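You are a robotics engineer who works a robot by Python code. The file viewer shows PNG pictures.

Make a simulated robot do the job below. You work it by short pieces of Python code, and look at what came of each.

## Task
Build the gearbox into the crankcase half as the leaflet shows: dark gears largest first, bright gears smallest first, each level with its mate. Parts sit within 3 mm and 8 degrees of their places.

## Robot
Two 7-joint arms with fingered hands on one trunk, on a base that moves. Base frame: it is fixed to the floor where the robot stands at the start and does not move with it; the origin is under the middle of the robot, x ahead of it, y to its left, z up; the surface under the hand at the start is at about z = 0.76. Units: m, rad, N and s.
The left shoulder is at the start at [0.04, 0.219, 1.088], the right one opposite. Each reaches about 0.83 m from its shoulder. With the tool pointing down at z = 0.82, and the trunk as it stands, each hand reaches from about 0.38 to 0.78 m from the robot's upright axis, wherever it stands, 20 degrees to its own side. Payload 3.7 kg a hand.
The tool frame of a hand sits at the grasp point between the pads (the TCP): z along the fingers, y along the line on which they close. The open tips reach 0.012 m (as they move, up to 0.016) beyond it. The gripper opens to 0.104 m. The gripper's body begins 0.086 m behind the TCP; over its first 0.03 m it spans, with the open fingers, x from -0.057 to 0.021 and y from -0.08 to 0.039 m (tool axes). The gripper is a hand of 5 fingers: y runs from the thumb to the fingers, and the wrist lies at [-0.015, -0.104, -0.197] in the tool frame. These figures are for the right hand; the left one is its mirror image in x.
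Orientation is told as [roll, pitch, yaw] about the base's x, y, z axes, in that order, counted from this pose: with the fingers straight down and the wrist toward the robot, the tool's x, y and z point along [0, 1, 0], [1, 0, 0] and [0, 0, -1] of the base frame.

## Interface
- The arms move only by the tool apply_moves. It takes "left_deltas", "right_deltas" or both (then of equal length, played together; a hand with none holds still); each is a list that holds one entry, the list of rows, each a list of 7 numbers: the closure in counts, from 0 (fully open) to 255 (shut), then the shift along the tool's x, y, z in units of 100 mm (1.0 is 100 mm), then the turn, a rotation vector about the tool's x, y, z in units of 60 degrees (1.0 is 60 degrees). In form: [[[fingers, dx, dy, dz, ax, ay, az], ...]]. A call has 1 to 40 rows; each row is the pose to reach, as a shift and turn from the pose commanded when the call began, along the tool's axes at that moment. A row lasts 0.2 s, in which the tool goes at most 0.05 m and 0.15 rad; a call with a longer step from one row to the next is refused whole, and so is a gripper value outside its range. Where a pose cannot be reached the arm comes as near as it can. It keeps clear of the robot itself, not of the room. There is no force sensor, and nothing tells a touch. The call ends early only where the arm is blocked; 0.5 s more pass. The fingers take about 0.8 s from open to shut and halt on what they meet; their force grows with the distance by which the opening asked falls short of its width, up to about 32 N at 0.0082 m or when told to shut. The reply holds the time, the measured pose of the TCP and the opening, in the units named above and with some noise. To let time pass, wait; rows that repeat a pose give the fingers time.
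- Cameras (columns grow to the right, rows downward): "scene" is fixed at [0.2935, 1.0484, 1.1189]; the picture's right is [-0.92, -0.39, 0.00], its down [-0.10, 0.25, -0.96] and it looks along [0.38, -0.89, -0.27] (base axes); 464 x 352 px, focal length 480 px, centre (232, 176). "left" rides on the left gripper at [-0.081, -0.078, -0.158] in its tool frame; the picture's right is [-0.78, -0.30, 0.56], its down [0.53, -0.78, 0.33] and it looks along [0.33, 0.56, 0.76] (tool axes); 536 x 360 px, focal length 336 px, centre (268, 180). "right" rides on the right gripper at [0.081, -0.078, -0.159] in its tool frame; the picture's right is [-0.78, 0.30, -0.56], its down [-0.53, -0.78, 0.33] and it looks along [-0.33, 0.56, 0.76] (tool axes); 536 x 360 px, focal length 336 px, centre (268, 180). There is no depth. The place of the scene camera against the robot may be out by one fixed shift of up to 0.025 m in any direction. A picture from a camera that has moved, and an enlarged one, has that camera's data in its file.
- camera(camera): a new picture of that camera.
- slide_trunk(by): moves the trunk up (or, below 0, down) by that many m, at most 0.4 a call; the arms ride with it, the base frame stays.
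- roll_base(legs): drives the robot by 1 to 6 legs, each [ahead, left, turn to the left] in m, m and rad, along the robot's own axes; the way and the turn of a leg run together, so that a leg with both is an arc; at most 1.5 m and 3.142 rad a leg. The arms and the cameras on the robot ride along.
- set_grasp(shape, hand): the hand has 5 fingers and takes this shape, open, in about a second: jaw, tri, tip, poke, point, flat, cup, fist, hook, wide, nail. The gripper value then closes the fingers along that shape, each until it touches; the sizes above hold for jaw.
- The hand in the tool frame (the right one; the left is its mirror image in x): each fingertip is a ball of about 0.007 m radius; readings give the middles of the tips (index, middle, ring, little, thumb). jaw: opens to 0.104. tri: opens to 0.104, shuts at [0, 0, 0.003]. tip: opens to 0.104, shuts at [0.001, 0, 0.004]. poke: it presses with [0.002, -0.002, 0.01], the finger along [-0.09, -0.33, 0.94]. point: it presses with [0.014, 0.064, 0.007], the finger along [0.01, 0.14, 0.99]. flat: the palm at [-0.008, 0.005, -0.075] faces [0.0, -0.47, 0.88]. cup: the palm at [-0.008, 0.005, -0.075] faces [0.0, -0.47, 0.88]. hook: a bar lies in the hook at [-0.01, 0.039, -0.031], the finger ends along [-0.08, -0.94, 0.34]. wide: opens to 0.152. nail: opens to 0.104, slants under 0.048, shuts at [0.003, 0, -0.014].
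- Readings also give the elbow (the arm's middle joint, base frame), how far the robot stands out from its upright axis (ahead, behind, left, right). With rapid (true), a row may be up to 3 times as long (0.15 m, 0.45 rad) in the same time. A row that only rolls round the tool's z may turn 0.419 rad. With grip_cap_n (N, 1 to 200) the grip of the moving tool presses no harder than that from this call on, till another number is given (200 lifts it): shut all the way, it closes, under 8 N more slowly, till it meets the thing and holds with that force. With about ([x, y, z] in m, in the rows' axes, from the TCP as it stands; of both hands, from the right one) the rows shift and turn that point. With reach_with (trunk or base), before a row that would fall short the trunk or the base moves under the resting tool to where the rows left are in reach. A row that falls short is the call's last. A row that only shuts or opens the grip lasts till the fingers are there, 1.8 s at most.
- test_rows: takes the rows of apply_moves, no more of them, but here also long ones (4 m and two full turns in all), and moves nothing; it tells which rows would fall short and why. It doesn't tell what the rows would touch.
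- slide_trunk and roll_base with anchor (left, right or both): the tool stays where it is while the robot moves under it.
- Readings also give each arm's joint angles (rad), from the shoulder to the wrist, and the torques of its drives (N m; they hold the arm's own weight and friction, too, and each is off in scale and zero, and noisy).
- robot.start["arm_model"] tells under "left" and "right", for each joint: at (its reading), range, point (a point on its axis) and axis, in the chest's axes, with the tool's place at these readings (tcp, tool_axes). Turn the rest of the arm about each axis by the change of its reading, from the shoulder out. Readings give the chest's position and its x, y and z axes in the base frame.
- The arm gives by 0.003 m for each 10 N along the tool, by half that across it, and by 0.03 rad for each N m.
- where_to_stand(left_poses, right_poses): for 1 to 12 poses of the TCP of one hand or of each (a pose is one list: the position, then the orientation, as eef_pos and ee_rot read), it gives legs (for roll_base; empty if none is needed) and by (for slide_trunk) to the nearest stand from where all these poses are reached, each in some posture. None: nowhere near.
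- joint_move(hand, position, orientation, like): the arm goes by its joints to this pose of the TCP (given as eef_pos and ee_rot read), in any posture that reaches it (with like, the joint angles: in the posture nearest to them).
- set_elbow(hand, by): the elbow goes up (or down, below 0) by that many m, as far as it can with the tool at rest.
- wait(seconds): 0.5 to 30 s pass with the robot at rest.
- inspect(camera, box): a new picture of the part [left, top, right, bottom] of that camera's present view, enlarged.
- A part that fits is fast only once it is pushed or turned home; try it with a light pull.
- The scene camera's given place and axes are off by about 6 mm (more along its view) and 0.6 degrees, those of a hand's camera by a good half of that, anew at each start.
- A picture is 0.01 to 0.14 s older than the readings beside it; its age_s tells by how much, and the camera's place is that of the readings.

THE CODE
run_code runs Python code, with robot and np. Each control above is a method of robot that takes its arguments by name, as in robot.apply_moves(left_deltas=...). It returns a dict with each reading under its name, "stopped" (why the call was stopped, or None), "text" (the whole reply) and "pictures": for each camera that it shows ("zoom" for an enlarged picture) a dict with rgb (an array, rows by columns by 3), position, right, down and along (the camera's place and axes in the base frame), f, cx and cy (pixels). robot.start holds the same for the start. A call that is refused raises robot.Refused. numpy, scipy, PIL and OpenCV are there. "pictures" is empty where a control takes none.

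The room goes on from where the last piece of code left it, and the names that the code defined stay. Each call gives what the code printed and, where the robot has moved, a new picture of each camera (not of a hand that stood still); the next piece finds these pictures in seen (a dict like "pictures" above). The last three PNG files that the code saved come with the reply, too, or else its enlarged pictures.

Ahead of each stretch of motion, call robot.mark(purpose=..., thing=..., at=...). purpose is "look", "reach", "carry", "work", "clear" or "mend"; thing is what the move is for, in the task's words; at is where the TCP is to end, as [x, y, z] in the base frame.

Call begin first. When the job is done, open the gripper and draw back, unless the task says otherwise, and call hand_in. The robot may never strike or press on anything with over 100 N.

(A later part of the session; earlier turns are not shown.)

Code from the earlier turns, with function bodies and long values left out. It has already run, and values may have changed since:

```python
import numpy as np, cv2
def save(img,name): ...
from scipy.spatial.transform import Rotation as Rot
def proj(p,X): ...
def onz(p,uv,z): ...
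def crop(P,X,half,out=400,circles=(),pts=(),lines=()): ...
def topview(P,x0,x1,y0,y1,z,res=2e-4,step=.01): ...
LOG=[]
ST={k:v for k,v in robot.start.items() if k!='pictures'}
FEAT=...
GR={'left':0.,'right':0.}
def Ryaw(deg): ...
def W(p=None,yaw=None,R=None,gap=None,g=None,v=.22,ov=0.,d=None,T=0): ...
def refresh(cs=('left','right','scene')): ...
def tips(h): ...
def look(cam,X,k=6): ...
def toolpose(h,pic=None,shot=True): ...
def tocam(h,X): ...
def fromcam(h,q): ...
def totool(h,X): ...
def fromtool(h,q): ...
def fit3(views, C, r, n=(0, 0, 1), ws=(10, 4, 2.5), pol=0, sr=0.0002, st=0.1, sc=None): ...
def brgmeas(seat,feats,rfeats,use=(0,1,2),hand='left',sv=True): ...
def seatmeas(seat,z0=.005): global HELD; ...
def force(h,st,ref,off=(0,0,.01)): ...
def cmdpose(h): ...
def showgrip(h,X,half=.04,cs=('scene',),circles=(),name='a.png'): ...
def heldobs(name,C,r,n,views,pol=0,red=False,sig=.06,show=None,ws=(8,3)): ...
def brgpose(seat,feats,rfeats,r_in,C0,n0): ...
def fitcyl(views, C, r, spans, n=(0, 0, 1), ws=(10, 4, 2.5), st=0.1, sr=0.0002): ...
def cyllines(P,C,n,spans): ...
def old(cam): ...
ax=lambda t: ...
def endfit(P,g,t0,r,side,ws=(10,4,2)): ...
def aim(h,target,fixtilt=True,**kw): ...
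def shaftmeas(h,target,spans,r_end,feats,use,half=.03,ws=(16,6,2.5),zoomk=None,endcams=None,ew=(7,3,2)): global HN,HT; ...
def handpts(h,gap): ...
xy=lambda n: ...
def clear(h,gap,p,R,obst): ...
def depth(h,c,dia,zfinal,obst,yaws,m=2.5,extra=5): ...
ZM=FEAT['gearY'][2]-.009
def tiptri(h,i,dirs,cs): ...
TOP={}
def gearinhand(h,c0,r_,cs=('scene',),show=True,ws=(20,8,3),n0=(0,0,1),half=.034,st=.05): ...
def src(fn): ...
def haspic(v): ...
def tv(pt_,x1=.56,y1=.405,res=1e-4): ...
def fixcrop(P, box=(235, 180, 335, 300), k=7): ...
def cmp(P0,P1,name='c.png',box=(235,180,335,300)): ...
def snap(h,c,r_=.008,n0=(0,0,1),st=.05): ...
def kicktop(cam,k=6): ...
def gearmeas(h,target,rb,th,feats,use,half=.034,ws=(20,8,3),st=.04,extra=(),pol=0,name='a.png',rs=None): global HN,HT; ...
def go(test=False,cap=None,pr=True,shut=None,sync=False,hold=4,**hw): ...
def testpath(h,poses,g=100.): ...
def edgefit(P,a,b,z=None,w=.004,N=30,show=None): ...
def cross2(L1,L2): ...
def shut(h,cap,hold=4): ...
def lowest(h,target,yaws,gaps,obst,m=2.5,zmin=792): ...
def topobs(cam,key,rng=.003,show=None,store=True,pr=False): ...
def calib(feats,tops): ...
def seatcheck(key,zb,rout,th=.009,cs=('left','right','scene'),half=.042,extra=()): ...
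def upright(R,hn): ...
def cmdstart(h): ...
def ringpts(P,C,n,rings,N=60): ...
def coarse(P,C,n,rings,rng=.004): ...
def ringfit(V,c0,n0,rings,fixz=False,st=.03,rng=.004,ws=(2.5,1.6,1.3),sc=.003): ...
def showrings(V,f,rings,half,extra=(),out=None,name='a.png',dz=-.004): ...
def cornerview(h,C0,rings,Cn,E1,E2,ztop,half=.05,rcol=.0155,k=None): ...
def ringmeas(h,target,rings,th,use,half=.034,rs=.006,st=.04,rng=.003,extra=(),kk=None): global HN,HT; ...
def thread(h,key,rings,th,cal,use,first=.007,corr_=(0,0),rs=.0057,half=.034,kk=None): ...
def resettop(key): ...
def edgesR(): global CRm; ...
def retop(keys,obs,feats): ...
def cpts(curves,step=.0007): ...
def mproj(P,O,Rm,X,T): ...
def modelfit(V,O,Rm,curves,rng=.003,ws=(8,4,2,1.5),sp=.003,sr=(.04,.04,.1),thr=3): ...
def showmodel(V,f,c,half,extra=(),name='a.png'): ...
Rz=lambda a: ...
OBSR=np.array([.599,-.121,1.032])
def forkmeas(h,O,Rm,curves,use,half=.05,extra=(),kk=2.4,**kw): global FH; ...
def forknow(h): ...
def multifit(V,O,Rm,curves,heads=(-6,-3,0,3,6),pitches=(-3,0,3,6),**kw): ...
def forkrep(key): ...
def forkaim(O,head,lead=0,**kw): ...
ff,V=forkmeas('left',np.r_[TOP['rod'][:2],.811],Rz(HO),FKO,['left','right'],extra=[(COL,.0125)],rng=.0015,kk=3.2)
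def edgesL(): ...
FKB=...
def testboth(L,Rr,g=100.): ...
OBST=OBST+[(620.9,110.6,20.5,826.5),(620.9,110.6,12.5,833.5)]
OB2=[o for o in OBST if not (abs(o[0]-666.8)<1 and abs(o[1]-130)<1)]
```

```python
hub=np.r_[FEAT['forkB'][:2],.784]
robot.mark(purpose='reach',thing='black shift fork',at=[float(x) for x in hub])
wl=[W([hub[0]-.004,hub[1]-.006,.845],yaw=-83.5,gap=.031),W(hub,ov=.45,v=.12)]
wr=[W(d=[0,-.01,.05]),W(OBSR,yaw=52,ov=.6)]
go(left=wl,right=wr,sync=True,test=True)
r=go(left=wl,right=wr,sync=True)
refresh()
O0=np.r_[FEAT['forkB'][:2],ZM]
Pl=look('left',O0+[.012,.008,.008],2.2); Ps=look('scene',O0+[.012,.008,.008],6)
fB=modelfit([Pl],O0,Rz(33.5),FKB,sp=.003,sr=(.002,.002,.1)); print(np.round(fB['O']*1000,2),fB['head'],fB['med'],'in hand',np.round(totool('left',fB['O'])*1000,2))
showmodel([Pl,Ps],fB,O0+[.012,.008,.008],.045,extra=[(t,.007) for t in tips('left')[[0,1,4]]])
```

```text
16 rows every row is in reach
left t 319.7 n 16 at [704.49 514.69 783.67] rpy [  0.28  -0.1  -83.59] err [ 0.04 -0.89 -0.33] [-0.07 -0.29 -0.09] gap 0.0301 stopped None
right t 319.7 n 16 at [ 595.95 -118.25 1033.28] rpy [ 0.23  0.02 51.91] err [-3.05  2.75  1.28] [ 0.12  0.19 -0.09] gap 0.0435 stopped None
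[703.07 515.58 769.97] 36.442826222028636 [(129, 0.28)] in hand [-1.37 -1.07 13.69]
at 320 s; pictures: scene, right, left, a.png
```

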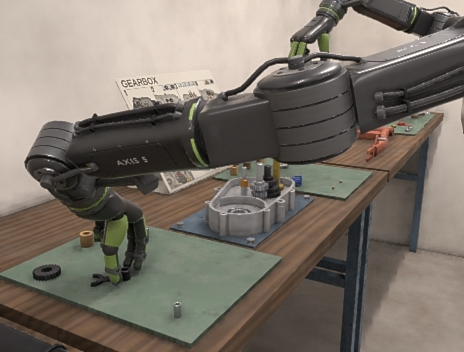

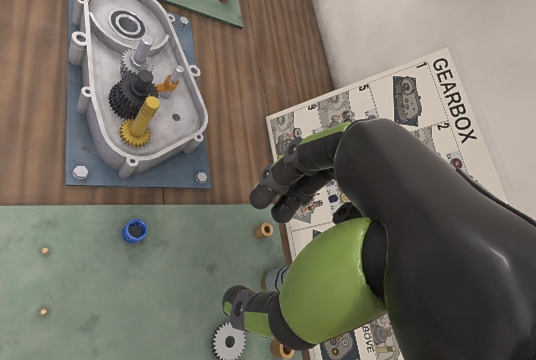

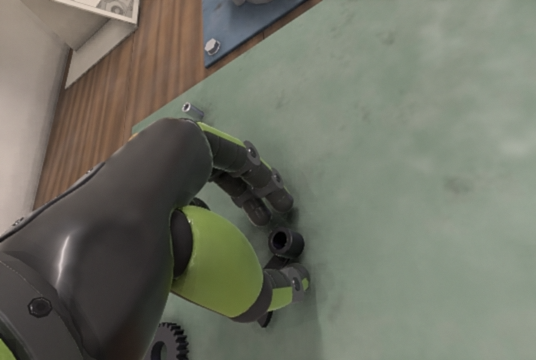

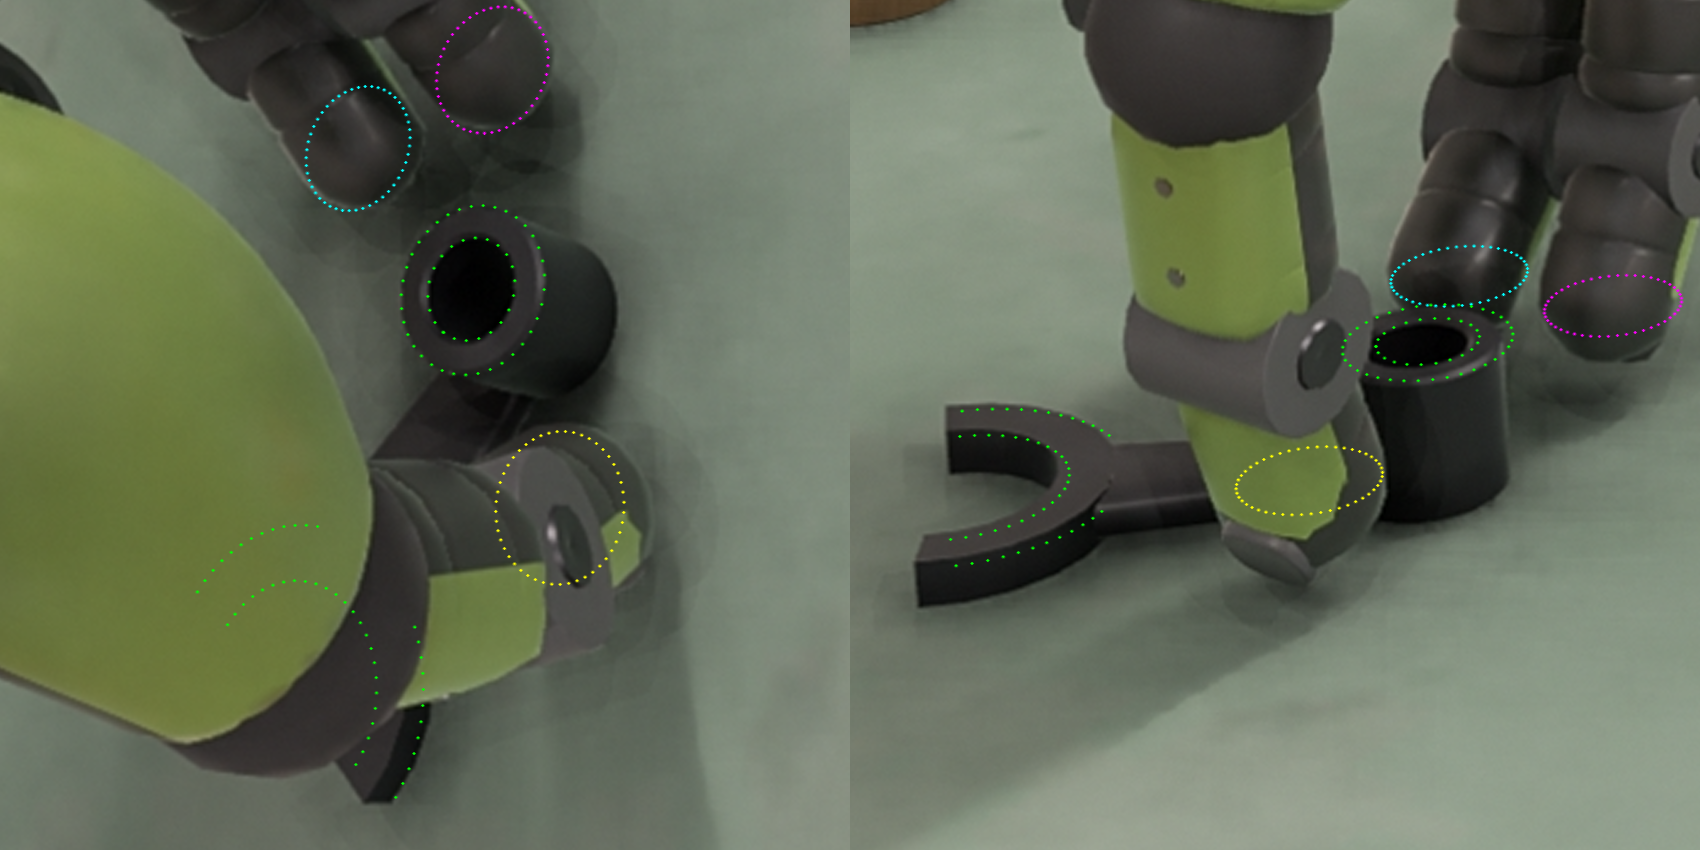

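```python
p,R=toolpose('left'); d=R@np.array([-.001,-.0007,0]); d[2]=.7810-p[2]
r=go(left=[W(d=d,T=.5)],shut='left',cap=8,hold=5)
refresh()
print((np.array(ST['left_fingertips'])[[0,1,4]]*1000).round(1).tolist())
Pl=look('left',O0+[.012,.008,.008],2.2); Ps=look('scene',O0+[.012,.008,.008],6)
fB=multifit([Pl,Ps],O0,Rz(33.5),FKB,heads=(-4,0,4),pitches=(0,),sp=.002,sr=(.02,.02,.1)); print(np.round(fB['O']*1000,2),fB['head'],fB['tilt'],fB['med'],'in hand',np.round(totool('left',fB['O'])*1000,2))
showmodel([Pl,Ps],fB,O0+[.012,.008,.008],.045,extra=[(t,.007) for t in tips('left')[[0,1,4]]])
```

```text
left t 322.4 n 3 at [701.99 515.36 781.44] rpy [  0.35  -0.08 -83.41] err [-1.42  0.08  0.44] [ 0.03 -0.06  0.19] gap 0.0071 stopped None
[[-8.7, 11.0, 4.0], [9.1, 13.3, 3.7], [0.0, -10.8, 2.8]]
[702.89 515.91 771.16] 36.89435264131787 [ 0.7438 -0.9214] [(74, 0.62), (174, 0.11)] in hand [ 0.9  -0.46 10.28]
at 322 s; pictures: scene, left, a.png
```

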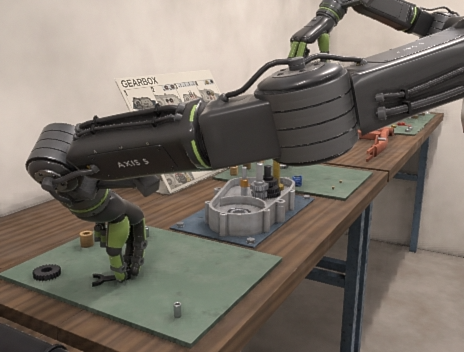

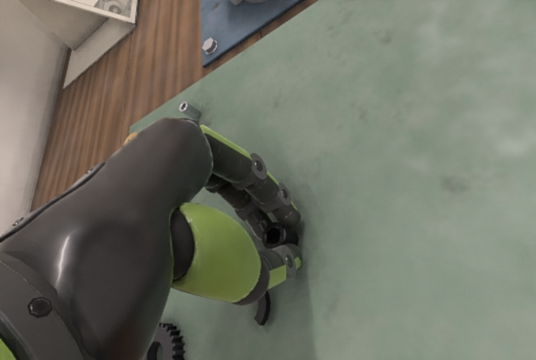

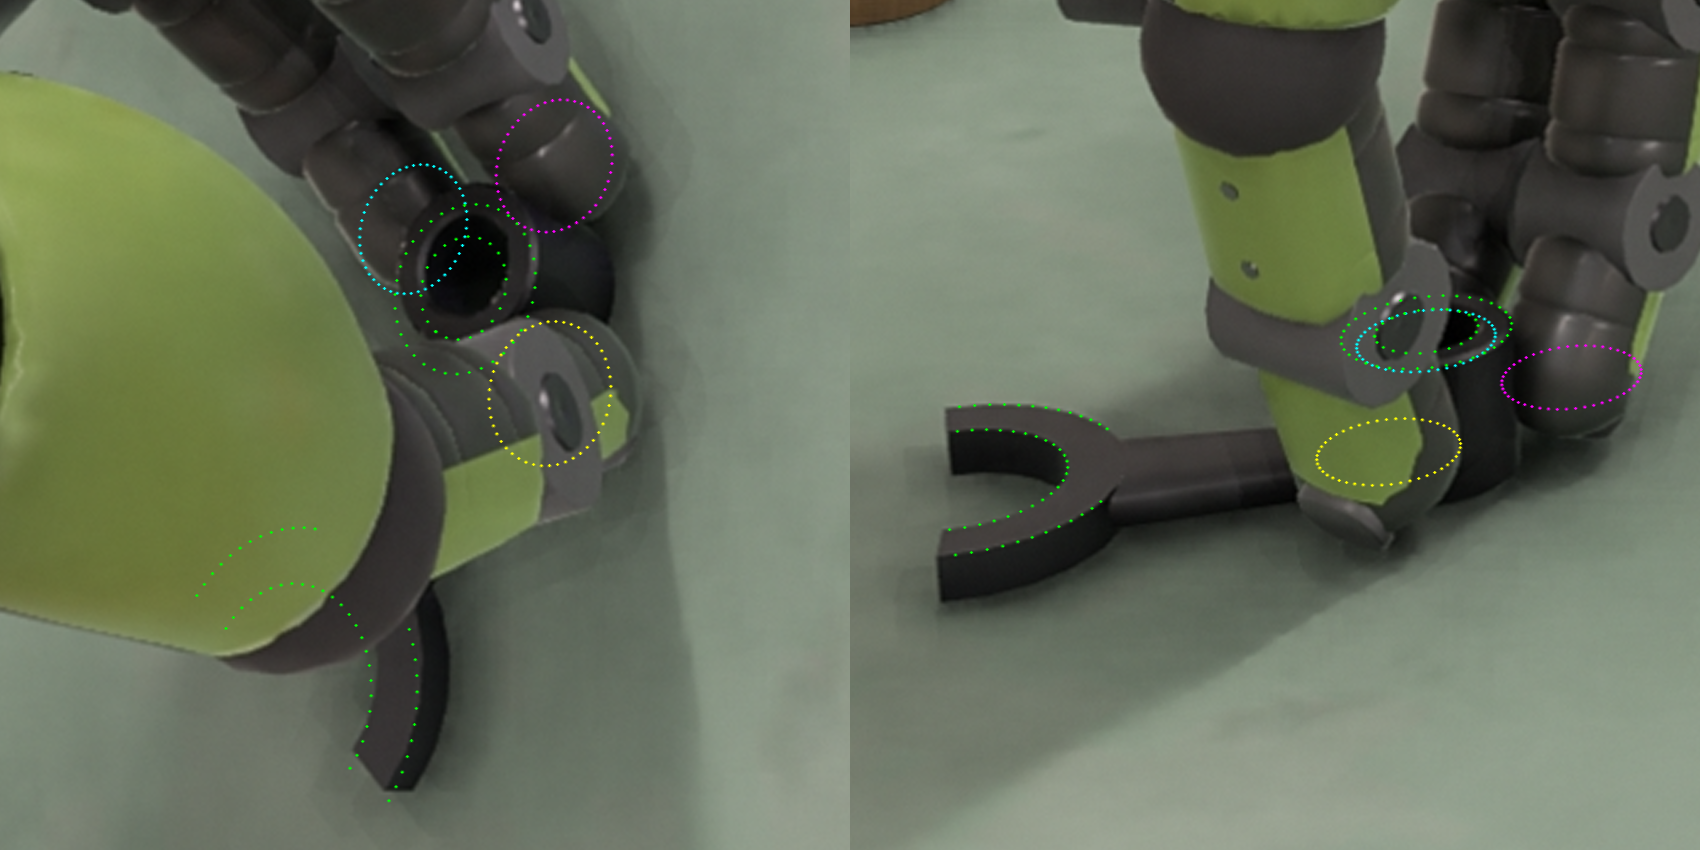

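```python
O1=fromtool('left',[.001,.003,0]); O1[2]=ZM+.0005
fB=multifit([Pl,Ps],O1,Rz(38),FKB,heads=(-3,0,3),pitches=(0,),sp=.002,sr=(.03,.03,.1)); print(np.round(fB['O']*1000,2),fB['head'],fB['tilt'],fB['med'],'in hand',np.round(totool('left',fB['O'])*1000,2))
showmodel([Pl,Ps],fB,O0+[.012,.008,.008],.045)
```

```text
[704.25 512.93 768.07] 39.609480875894334 [-1.6063 -3.1442] [(150, 0.24), (106, 0.27)] in hand [ 1.88  2.66 13.38]
at 322 s; pictures: a.png
```

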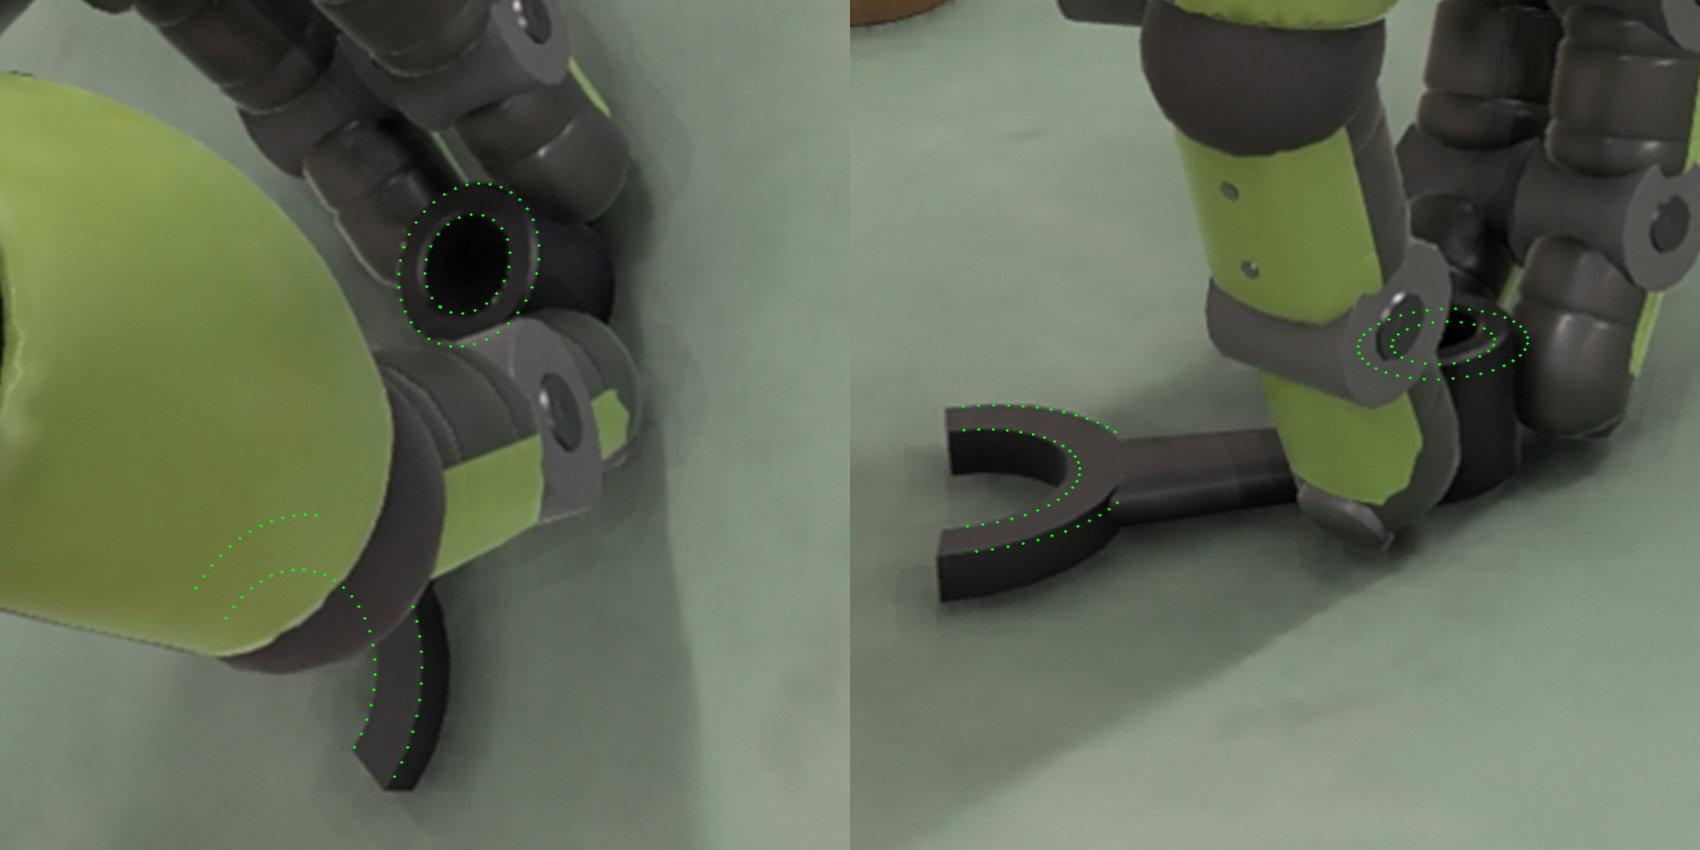

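```python
fB=modelfit([Pl],O1,Rz(38),FKB,sp=.002,sr=(.003,.003,.1)); print(np.round(fB['O']*1000,2),fB['head'],fB['med'])
FKL=.0467
Oc=onz(Pl,proj(Pl,fB['O']+[0,0,.0154]),ZM+.0154)-[0,0,.0154]
p,R=toolpose('left'); FH=(R.T@(Oc-p),R.T@Rz(fB['head'])); print(np.round(FH[0]*1000,2))
tgt=np.r_[TOP['rod'][:2],.886]
w=forkaim(tgt,153.3,lead=3,ov=.55)
robot.mark(purpose='carry',thing='black shift fork',at=[float(x) for x in w['p']])
wl=[W(d=[-.002,-.01,.07],v=.16),W([.675,.16,.925],R=w['R'],ov=.6),w]
w['R']=None; w['ov']=.25; w['T']=.8
pl=go(left=wl,sync=True,test=True)
for p_,R_,g_ in pl['left'][1]:
    O_=p_+R_@FH[0]; Rf=R_@FH[1]; print(np.round(O_*1000),np.round((O_+Rf@[FKL,0,0])*1000),round(np.degrees(np.arctan2(Rf[1,0],Rf[0,0]))))
```

```text
[702.98 512.88 769.62] 37.2196624147811 [(153, 0.29)]
[ 0.87  2.81 12.32]
28 rows every row is in reach
[705. 511. 784.] [742. 539. 784.] 37
[704. 506. 814.] [741. 534. 814.] 37
[703. 499. 838.] [739. 528. 838.] 39
[702. 491. 841.] [737. 522. 841.] 41
[702. 481. 844.] [735. 514. 844.] 45
[701. 469. 846.] [731. 504. 846.] 49
[700. 454. 849.] [727. 492. 850.] 54
[699. 437. 853.] [722. 477. 853.] 60
[697. 419. 857.] [717. 461. 858.] 66
[696. 399. 861.] [710. 444. 862.] 73
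[695. 379. 866.] [703. 425. 867.] 80
[693. 358. 870.] [696. 404. 871.] 87
[691. 336. 875.] [688. 383. 876.] 94
[690. 315. 880.] [680. 360. 881.] 101
[688. 293. 884.] [673. 338. 886.] 109
[686. 273. 889.] [666. 315. 891.] 116
[684. 253. 893.] [659. 292. 895.] 123
[683. 234. 897.] [654. 270. 899.] 129
[681. 217. 901.] [648. 250. 903.] 135
[680. 202. 904.] [644. 232. 906.] 140
[679. 188. 907.] [641. 215. 909.] 145
[678. 177. 909.] [638. 202. 912.] 148
[677. 169. 911.] [636. 192. 914.] 151
[676. 164. 912.] [635. 186. 915.] 153
[675. 157. 908.] [633. 178. 911.] 153
[671. 146. 899.] [630. 167. 902.] 153
[668. 135. 890.] [627. 156. 893.] 153
[667. 130. 886.] [625. 151. 888.] 153
at 322 s; pictures: scene
```

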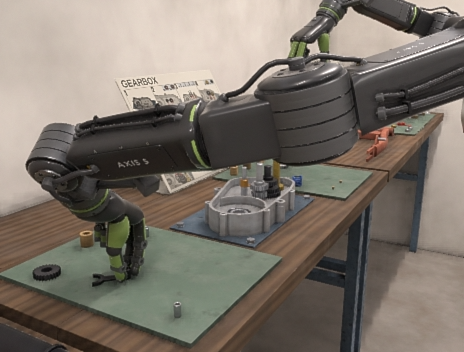

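```python
r=go(left=wl,sync=True)
refresh()
print((np.array(ST['left_fingertips'])[[0,1,4]]*1000).round(1).tolist())
O_,Rf=forknow('left'); c=O_+Rf@[.022,0,.006]
V=[look('left',c,2.2),look('right',c,5),look('scene',c,6)]
showmodel(V,dict(O=O_,R=Rf,X=cpts(FKB)[0]),c,.05)
```

```text
left t 329.2 n 28 at [667.04 127.01 899.04] rpy [ 2.97  1.65 32.92] err [1.56 0.03 0.72] [-0.07  0.19  0.21] gap 0.0073 stopped None
[[-9.0, 10.2, 3.2], [9.1, 13.3, 3.7], [0.0, -10.8, 2.8]]
at 329 s; pictures: scene, left, a.png
```

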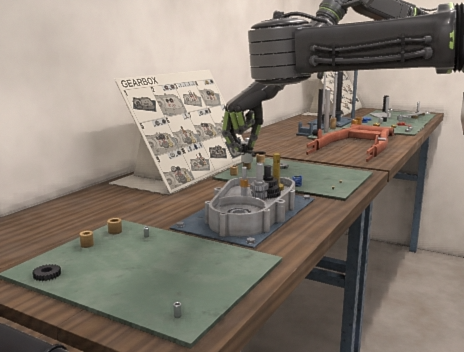

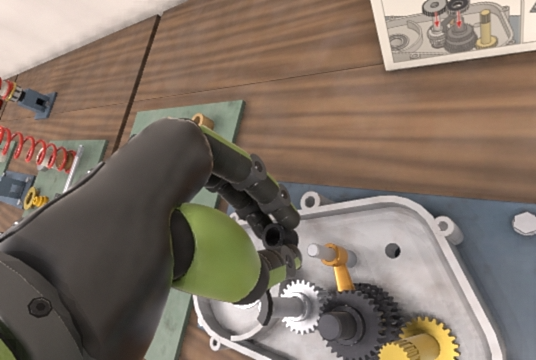

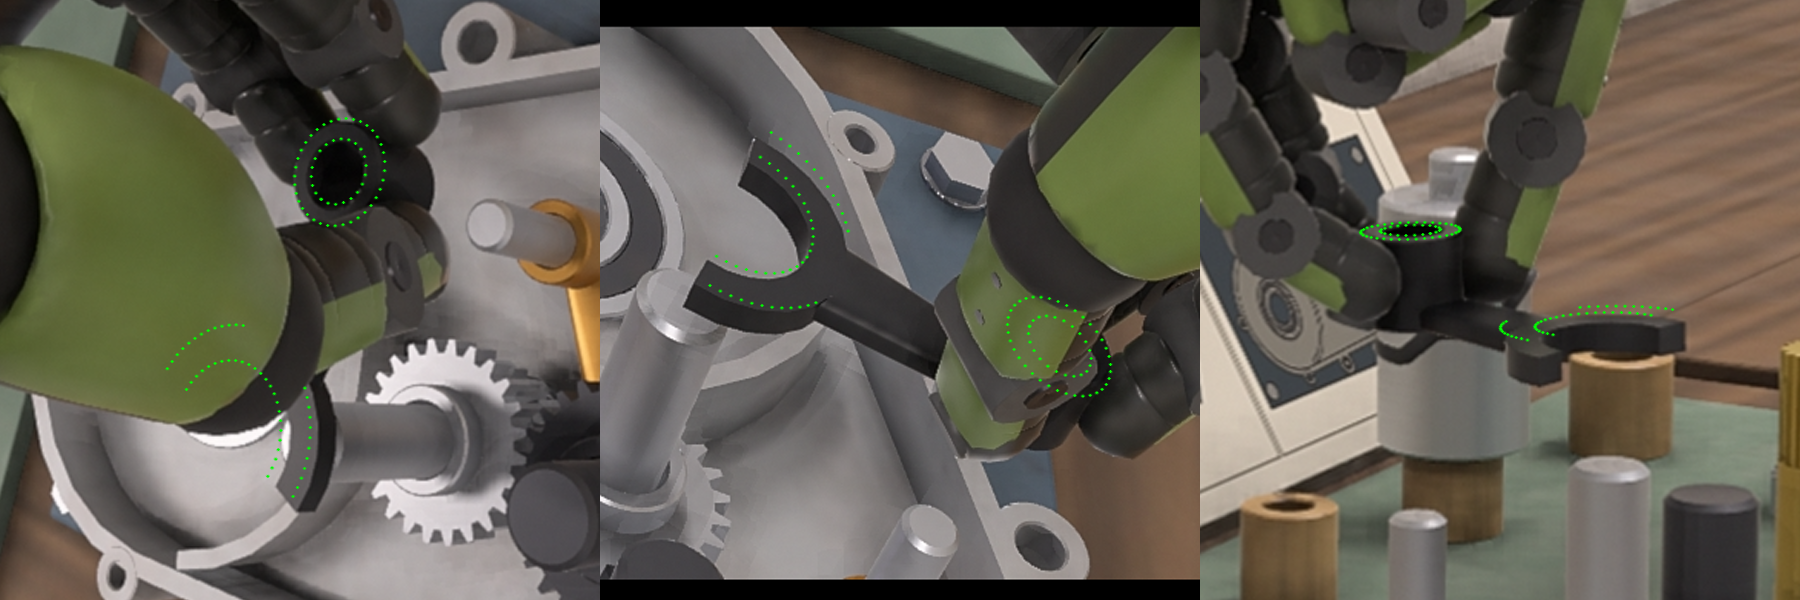

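```python
CALF=({'left':['dowF','drumH'],'right':['dowN','crankI','drumH','dowF']},{'left':['out','rod'],'right':['out','rod','in']})
calib(*CALF)
print({k:np.round(FEAT[k][:3]*1000,2).tolist() for k in ('tRod','tIn','tOut')})
def forkfit(use=('left','right','scene'),heads=(-3,0,3),pitches=(-2,0,2,4),half=.05,extra=()):
    global ff,FH
    O_,Rf=forknow('left'); c=O_+Rf@[.022,0,.006]
    V=[look(x,c,{'left':2.2,'right':5,'scene':6}[x]) for x in use]
    ff=multifit(V,O_,Rf,FKB,heads=heads,pitches=pitches); p,R=toolpose('left'); F0=FH; FH=(R.T@(ff['O']-p),R.T@ff['R'])
    print('O',np.round(ff['O']*1000,2),'tilt',np.round(ff['tilt'],2),'head %.2f'%ff['head'],ff['med'],'in hand',np.round(FH[0]*1000,2),'was',np.round(F0[0]*1000,2),'turned in hand',np.round(np.degrees(Rot.from_matrix(F0[1].T@FH[1]).as_rotvec()),1))
    print('hub-rod',np.round((ff['O']-FEAT['tRod'][:3])*1000,2),'claw-shaft',np.round((ff['O']+ff['R']@[FKL,0,0]-FEAT['tIn'][:3])*1000,2))
    showmodel(V,ff,c,half,[(FEAT['tRod'][:3],.0039),(FEAT['tIn'][:3],.0057)]+list(extra)); return V
V=forkfit()
```

```text
used [('l', 'dowF'), ('l', 'drumH'), ('r', 'dowN'), ('r', 'crankI'), ('r', 'drumH'), ('l', 'tOut'), ('l', 'tRod'), ('r', 'tOut'), ('r', 'tRod'), ('r', 'tIn')]
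{'tRod': [666.91, 130.11, 852.91], 'tIn': [625.12, 150.58, 870.65], 'tOut': [620.86, 110.66, 856.7]}
O [668.17 129.18 886.67] tilt [0.99 1.46] head 154.12 [(151, 0.36), (145, 0.3), (210, 0.33)] in hand [ 0.45  2.27 11.92] was [ 0.87  2.81 12.32] turned in hand [1.6 2.9 0.6]
hub-rod [ 1.26 -0.93 33.76] claw-shaft [ 1.04 -1.02 16.23]
at 329 s; pictures: a.png
```

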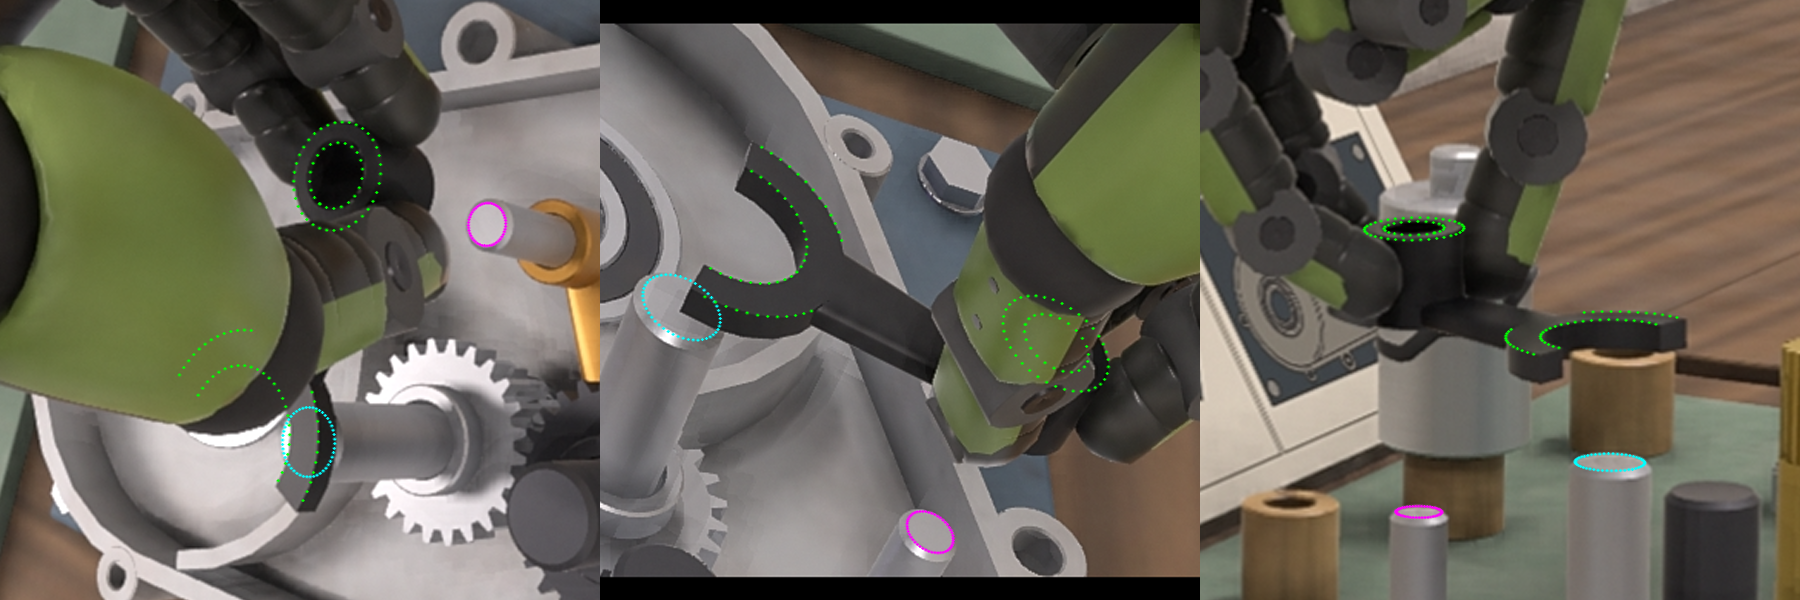

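```python
RT=FEAT['tRod'][:3].copy(); HB=np.degrees(np.arctan2(*(FEAT['tIn'][:2]-RT[:2])[::-1])); print(HB)
r=go(left=[forkaim(RT+[0,0,.003],HB,lead=.5,v=.07)])
refresh(); calib(*CALF); V=forkfit(half=.045)
```

```text
153.90239071097068
left t 330.5 n 4 at [667.87 127.48 867.17] rpy [ 4.04  0.19 32.32] err [ 2.12 -0.34 -0.6 ] [ 0.01 -0.11 -0.38] gap 0.0059 stopped None
   used [('l', 'dowF'), ('l', 'drumH'), ('r', 'dowN'), ('r', 'crankI'), ('r', 'drumH'), ('l', 'tOut'), ('l', 'tRod'), ('r', 'tOut'), ('r', 'tIn')]
O [666.77 128.99 854.65] tilt [-1.03  1.08] head 151.68 [(137, 0.44), (118, 0.27), (178, 0.32)] in hand [ 0.19  1.68 11.96] was [ 0.45  2.27 11.92] turned in hand [ 0.5  1.8 -1.9]
hub-rod [-0.18 -1.19  1.77] claw-shaft [  0.53   0.47 -17.15]
at 330 s; pictures: scene, left, a.png
```

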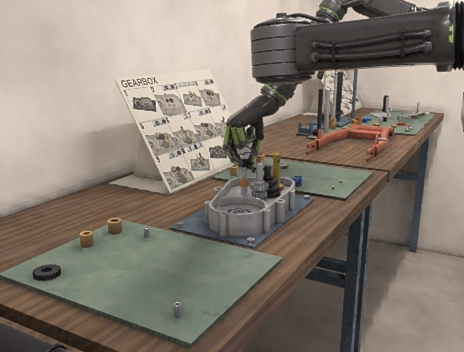

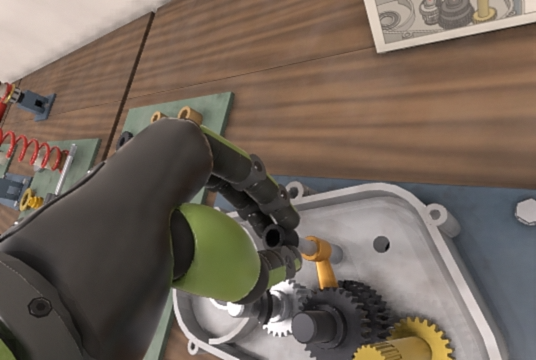

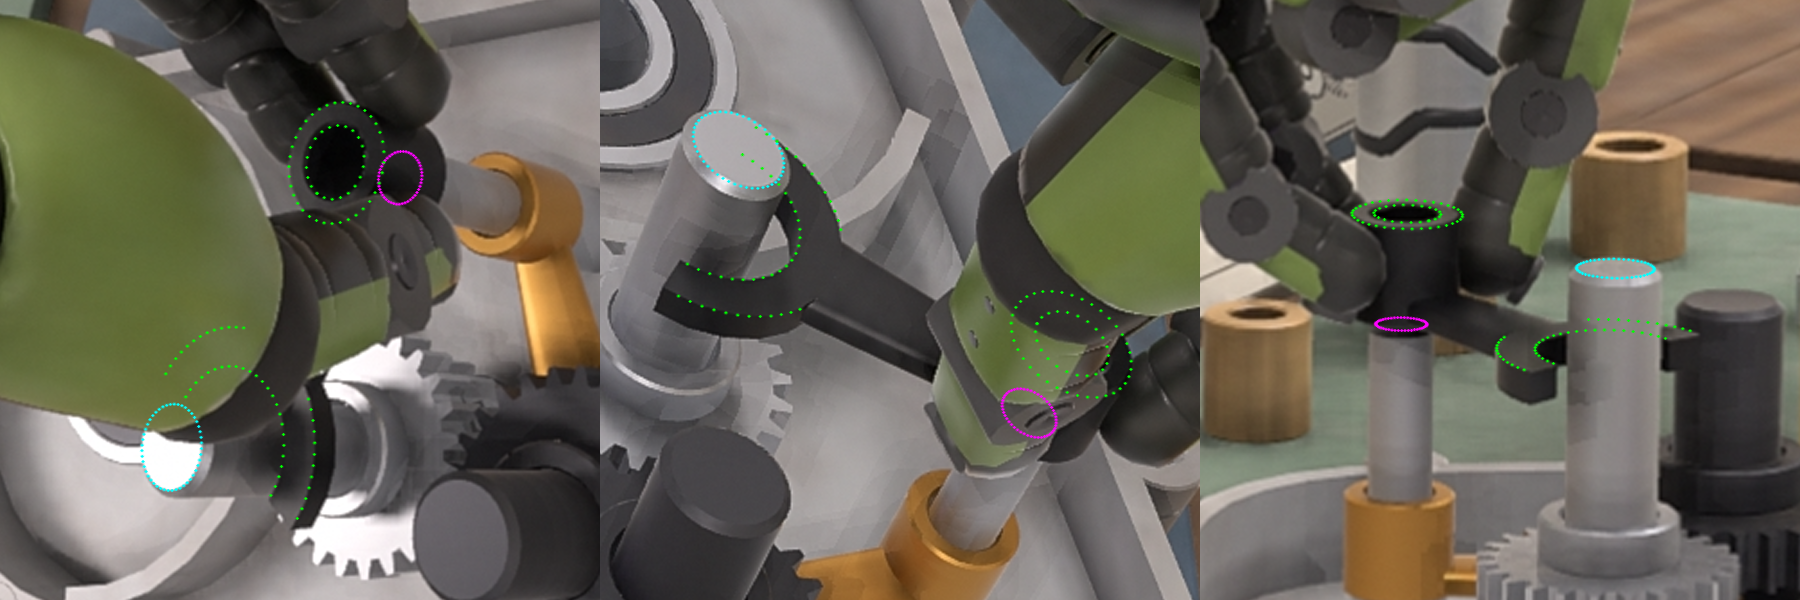

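```python
ref=dict(ST); RT=FEAT['tRod'][:3].copy()
w1=forkaim(RT+[0,-.0002,.0012],HB-.7,lead=.7,T=.4)
w2=W(d=[0,0,-.0075],T=.6,ov=.2)
r=go(left=[w1,w2])
refresh(); calib(*CALF); print('force',force('left',ST,ref)[0]); V=forkfit(half=.045)
```

```text
left t 331.8 n 5 at [667.3  128.21 860.81] rpy [ 6.11  0.85 34.04] err [0.79 0.28 2.34] [-0.02  0.02  0.15] gap 0.0059 stopped None
   used [('l', 'dowF'), ('l', 'drumH'), ('r', 'dowN'), ('r', 'crankI'), ('r', 'drumH'), ('l', 'tOut'), ('l', 'tRod'), ('r', 'tOut'), ('r', 'tIn')]
force [ 0.4 -0.   0.1]
O [667.18 130.61 847.9 ] tilt [ 0.18 -1.38] head 154.41 [(127, 0.66), (118, 0.3), (176, 0.29)] in hand [ 0.7   1.93 12.41] was [ 0.19  1.68 11.96] turned in hand [-1.2 -0.1  1.1]
hub-rod [ 0.23  0.41 -4.99] claw-shaft [ -0.07   0.09 -22.14]
at 332 s; pictures: scene, left, a.png
```

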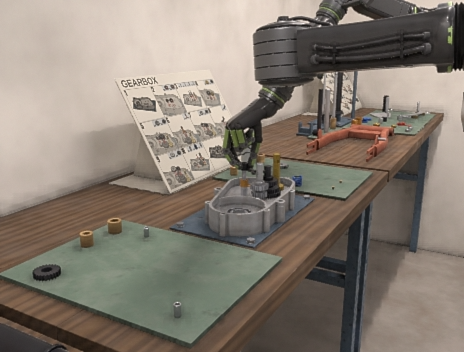

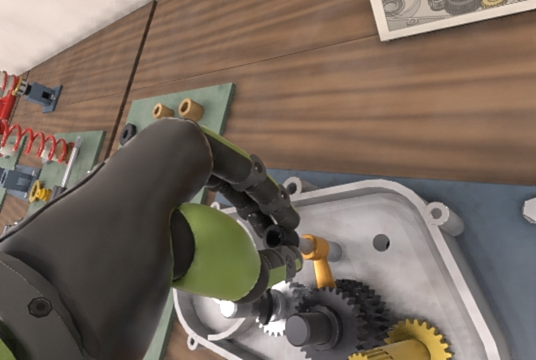

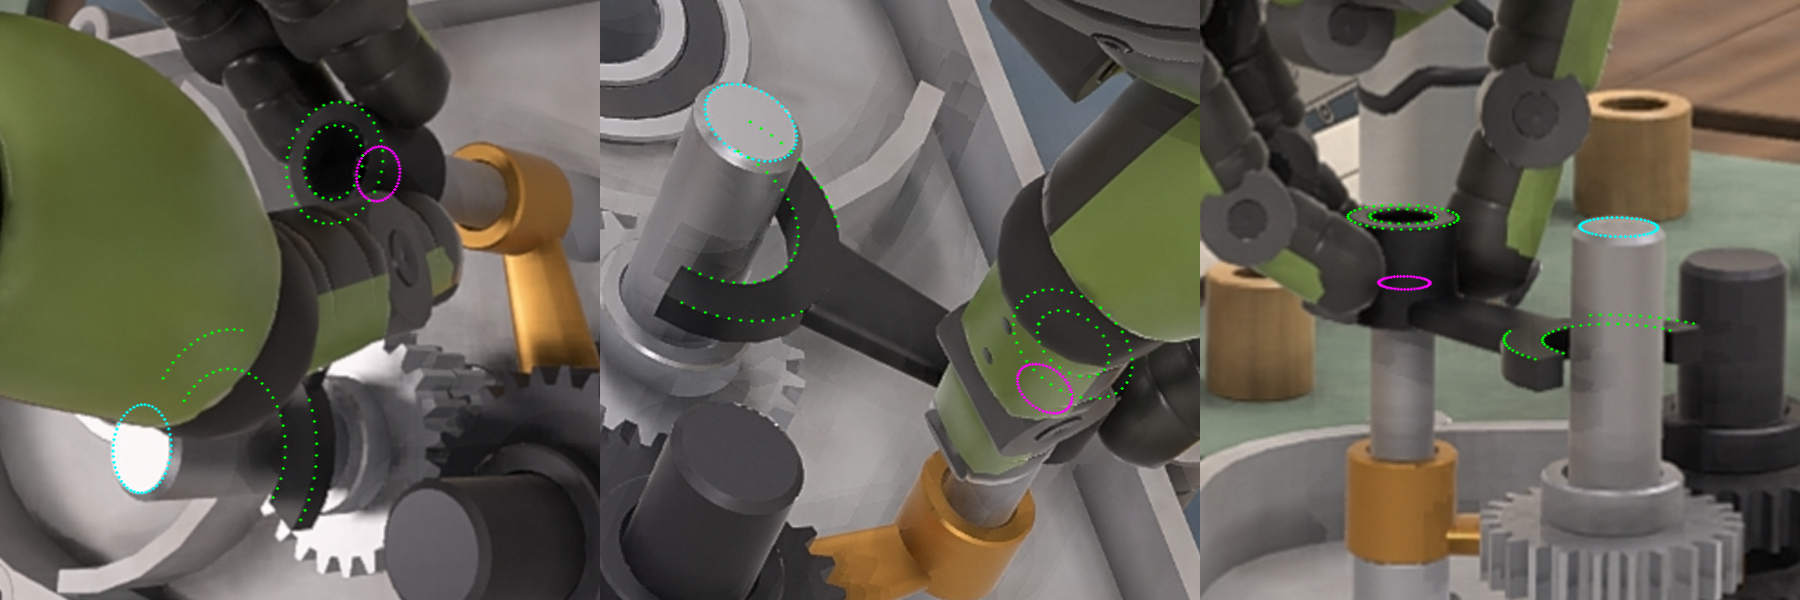

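```python
r=go(left=[W(d=[0,0,.8352-ff['O'][2]],T=.7)])
refresh(); calib(*CALF); print('force',force('left',ST,ref)[0]); V=forkfit(half=.045,extra=[(np.r_[FEAT['tIn'][:2],.8335],.0105)])
```

```text
left t 333.0 n 4 at [666.33 129.47 845.88] rpy [ 6.14  0.83 33.93] err [-0.53  1.51 -1.61] [ 0.04 -0.01 -0.1 ] gap 0.0059 stopped None
   used [('l', 'dowF'), ('l', 'drumH'), ('r', 'dowN'), ('r', 'crankI'), ('r', 'drumH'), ('l', 'tOut'), ('l', 'tRod'), ('r', 'tOut'), ('r', 'tRod'), ('r', 'tIn')]
force [ 0.4  0.4 -1.1]
O [667.07 130.04 834.43] tilt [-0.13 -0.92] head 153.30 [(133, 0.37), (115, 0.31), (164, 0.33)] in hand [-0.11  1.3  11.65] was [ 0.7   1.93 12.41] turned in hand [ 0.3  0.5 -1. ]
hub-rod [  0.14  -0.17 -18.48] claw-shaft [  0.25   0.32 -36.03]
at 333 s; pictures: scene, left, a.png
```

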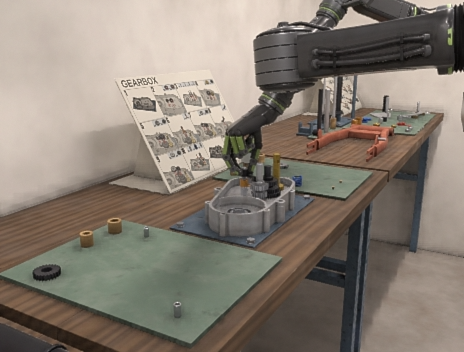

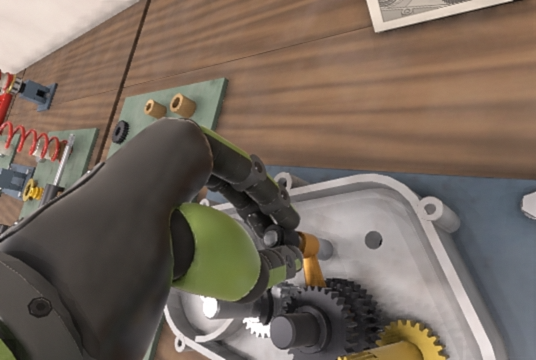

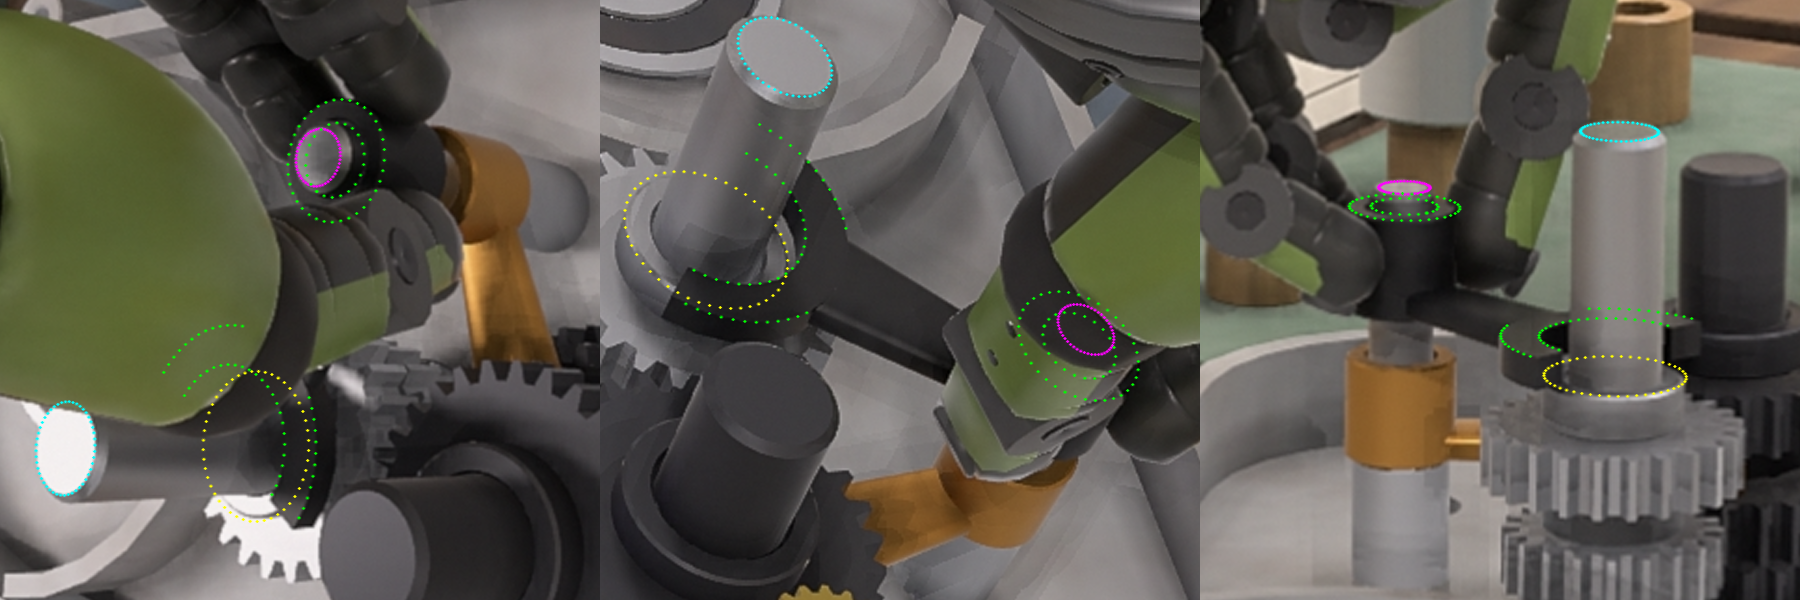

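```python
r=go(left=[W(d=[0,0,.8272-ff['O'][2]],T=.6)])
refresh(); calib(*CALF); print('force',force('left',ST,ref)[0]); V=forkfit(half=.045,extra=[(np.r_[FEAT['tIn'][:2],.8335],.0105)])
```

```text
left t 333.9 n 3 at [667.72 128.37 840.06] rpy [ 6.12  0.68 33.96] err [ 0.96 -0.1   1.24] [ 0.08 -0.11  0.02] gap 0.0063 stopped None
   used [('l', 'dowF'), ('l', 'drumH'), ('r', 'dowN'), ('r', 'crankI'), ('r', 'drumH'), ('l', 'tOut'), ('l', 'tRod'), ('r', 'tOut'), ('r', 'tRod'), ('r', 'tIn')]
force [-0.   0.3 -0.7]
O [666.84 130.95 826.98] tilt [ 1.2  -1.08] head 155.55 [(110, 0.39), (76, 0.49), (148, 0.37)] in hand [ 0.42  1.95 12.43] was [-0.11  1.3  11.65] turned in hand [ 0.5 -1.3  2.2]
hub-rod [ -0.12   0.71 -25.91] claw-shaft [ -0.78  -0.47 -42.44]
at 334 s; pictures: scene, left, a.png
```

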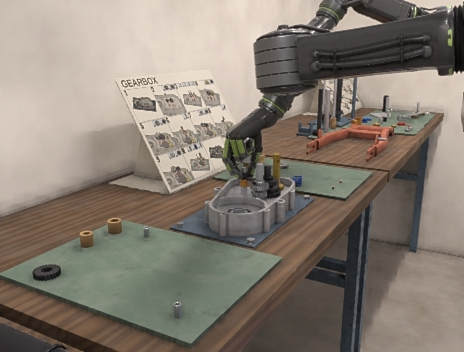

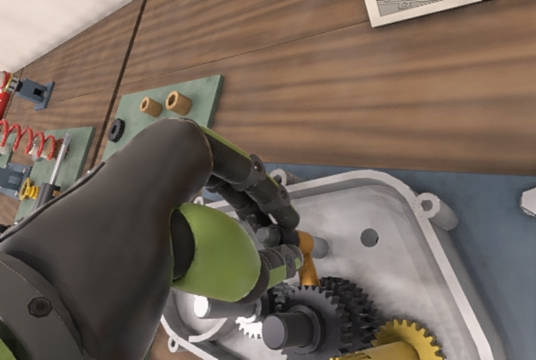

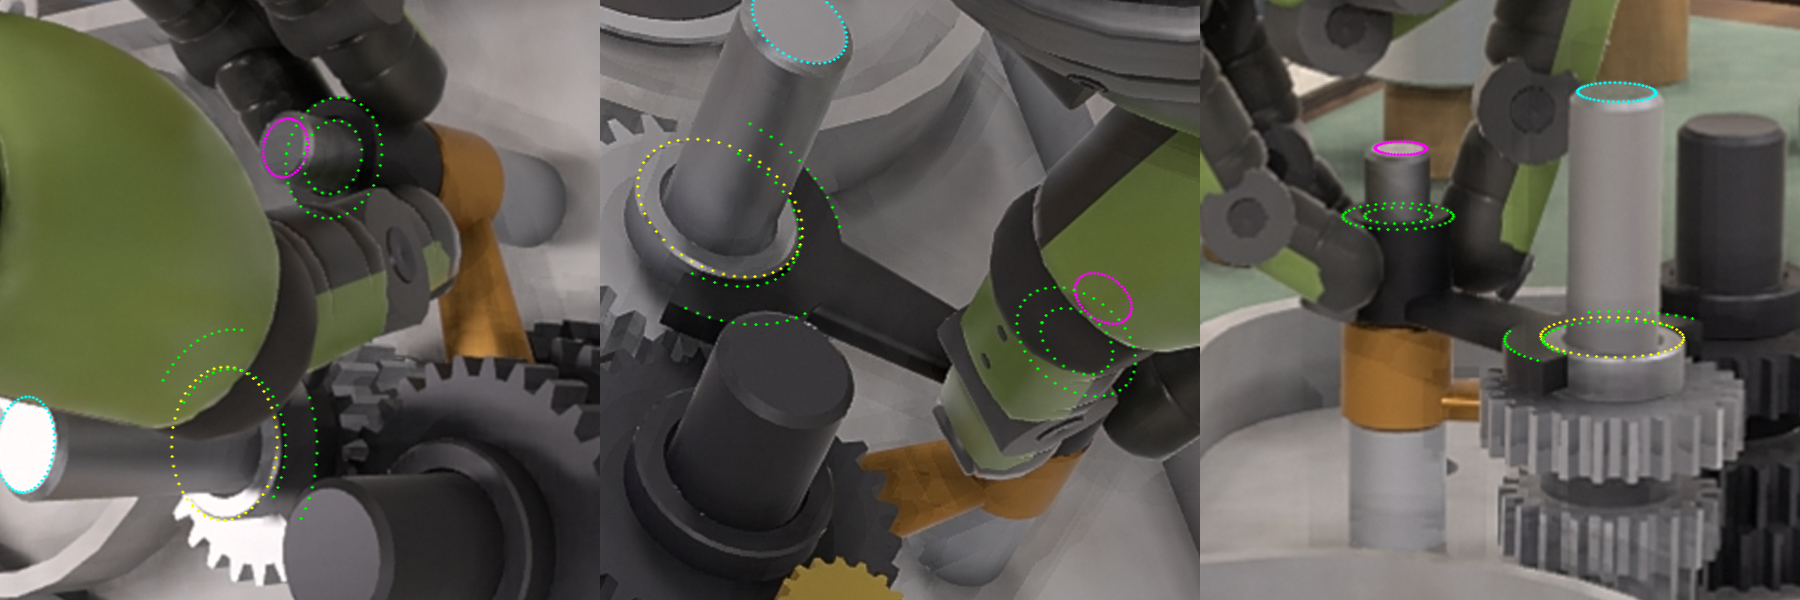

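```python
p,R=toolpose('left')
print([round(clear('left',g_,p*1000,R,OB2),1) for g_ in (10,16,20,24,28)])
print([[round(clear('left',g_,p*1000+[0,0,dz],R,OB2),1) for g_ in (20,24)] for dz in (5,10,20,30,40)])
OBST=OBST+[(666.9,130.1,8.4,842.6),(650,138.5,7,831.5),(625.1,150.6,17,831.5)]
D4=FEAT['D4'][:3].copy()
for y in (-61,-45,-30,-15,0):
    print('D4',y,end=' '); testboth([([.667,.13,.92],R),([.74,.35,.92],Ryaw((y+34)/2)),([D4[0],D4[1],.84],Ryaw(y)),([D4[0],D4[1],.7795],Ryaw(y)),([.521,.358,.7795],Ryaw(-61))],[toolpose('right')])
HT=np.array([0,0,.008]); HN=np.array([0,0,-1.])
lowest('left',TOP['out'],range(-70,41,10),(38,49),OBST,zmin=833)
lowest('right',TOP['in'],range(-30,81,10),(42,53),OBST+[(620.9,110.6,20,842.5)],zmin=833)
lowest('right',TOP['in'],range(-30,81,10),(42,53),OBST,zmin=833)
lowest('left',TOP['out'],range(-70,41,10),(38,49),OBST+[(625.1,150.6,22.3,842.5)],zmin=833)
Ps=look('scene',D4,6); save(np.hstack([topview(Ps,.76,.90,.49,.63,ZM,res=2e-4),crop(Ps,D4,.06,700)]),'b.png')
```

```text
[np.float64(10.1), np.float64(8.0), np.float64(6.5), np.float64(5.1), np.float64(4.0)]
[[np.float64(10.2), np.float64(9.1)], [np.float64(11.8), np.float64(10.4)], [np.float64(14.3), np.float64(12.7)], [np.float64(17.1), np.float64(15.4)], [np.float64(22.3), np.float64(20.9)]]
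D4 -61 left hand would fall short: row 3, 4, 5 (row 3: the arm is stretched; short by 0.038 m and 0.122 rad; another posture of the arm reaches the last pose; with reach_with the robot looks for a place from which the rows are in reach)
D4 -45 left hand would fall short: row 3, 4 (row 3: the arm is stretched; short by 0.011 m and 0.035 rad; another posture of the arm reaches the last pose; with reach_with the robot looks for a place from which the rows are in reach)
D4 -30 every row is in reach
D4 -15 every row is in reach
D4 0 every row is in reach
left -70:876 -60:850 -50:833 -40:833 -30:833 -20:838 -10:839 0:845 10:848 20:845 30:845 40:846
right -30:853 -20:854 -10:856 0:851 10:837 20:834 30:833 40:846 50:849 60:860 70:863 80:863
right -30:853 -20:854 -10:856 0:851 10:837 20:834 30:833 40:833 50:833 60:860 70:863 80:863
left -70:876 -60:850 -50:847 -40:833 -30:833 -20:838 -10:839 0:845 10:848 20:846 30:848 40:848
at 334 s; pictures: scene, b.png
```

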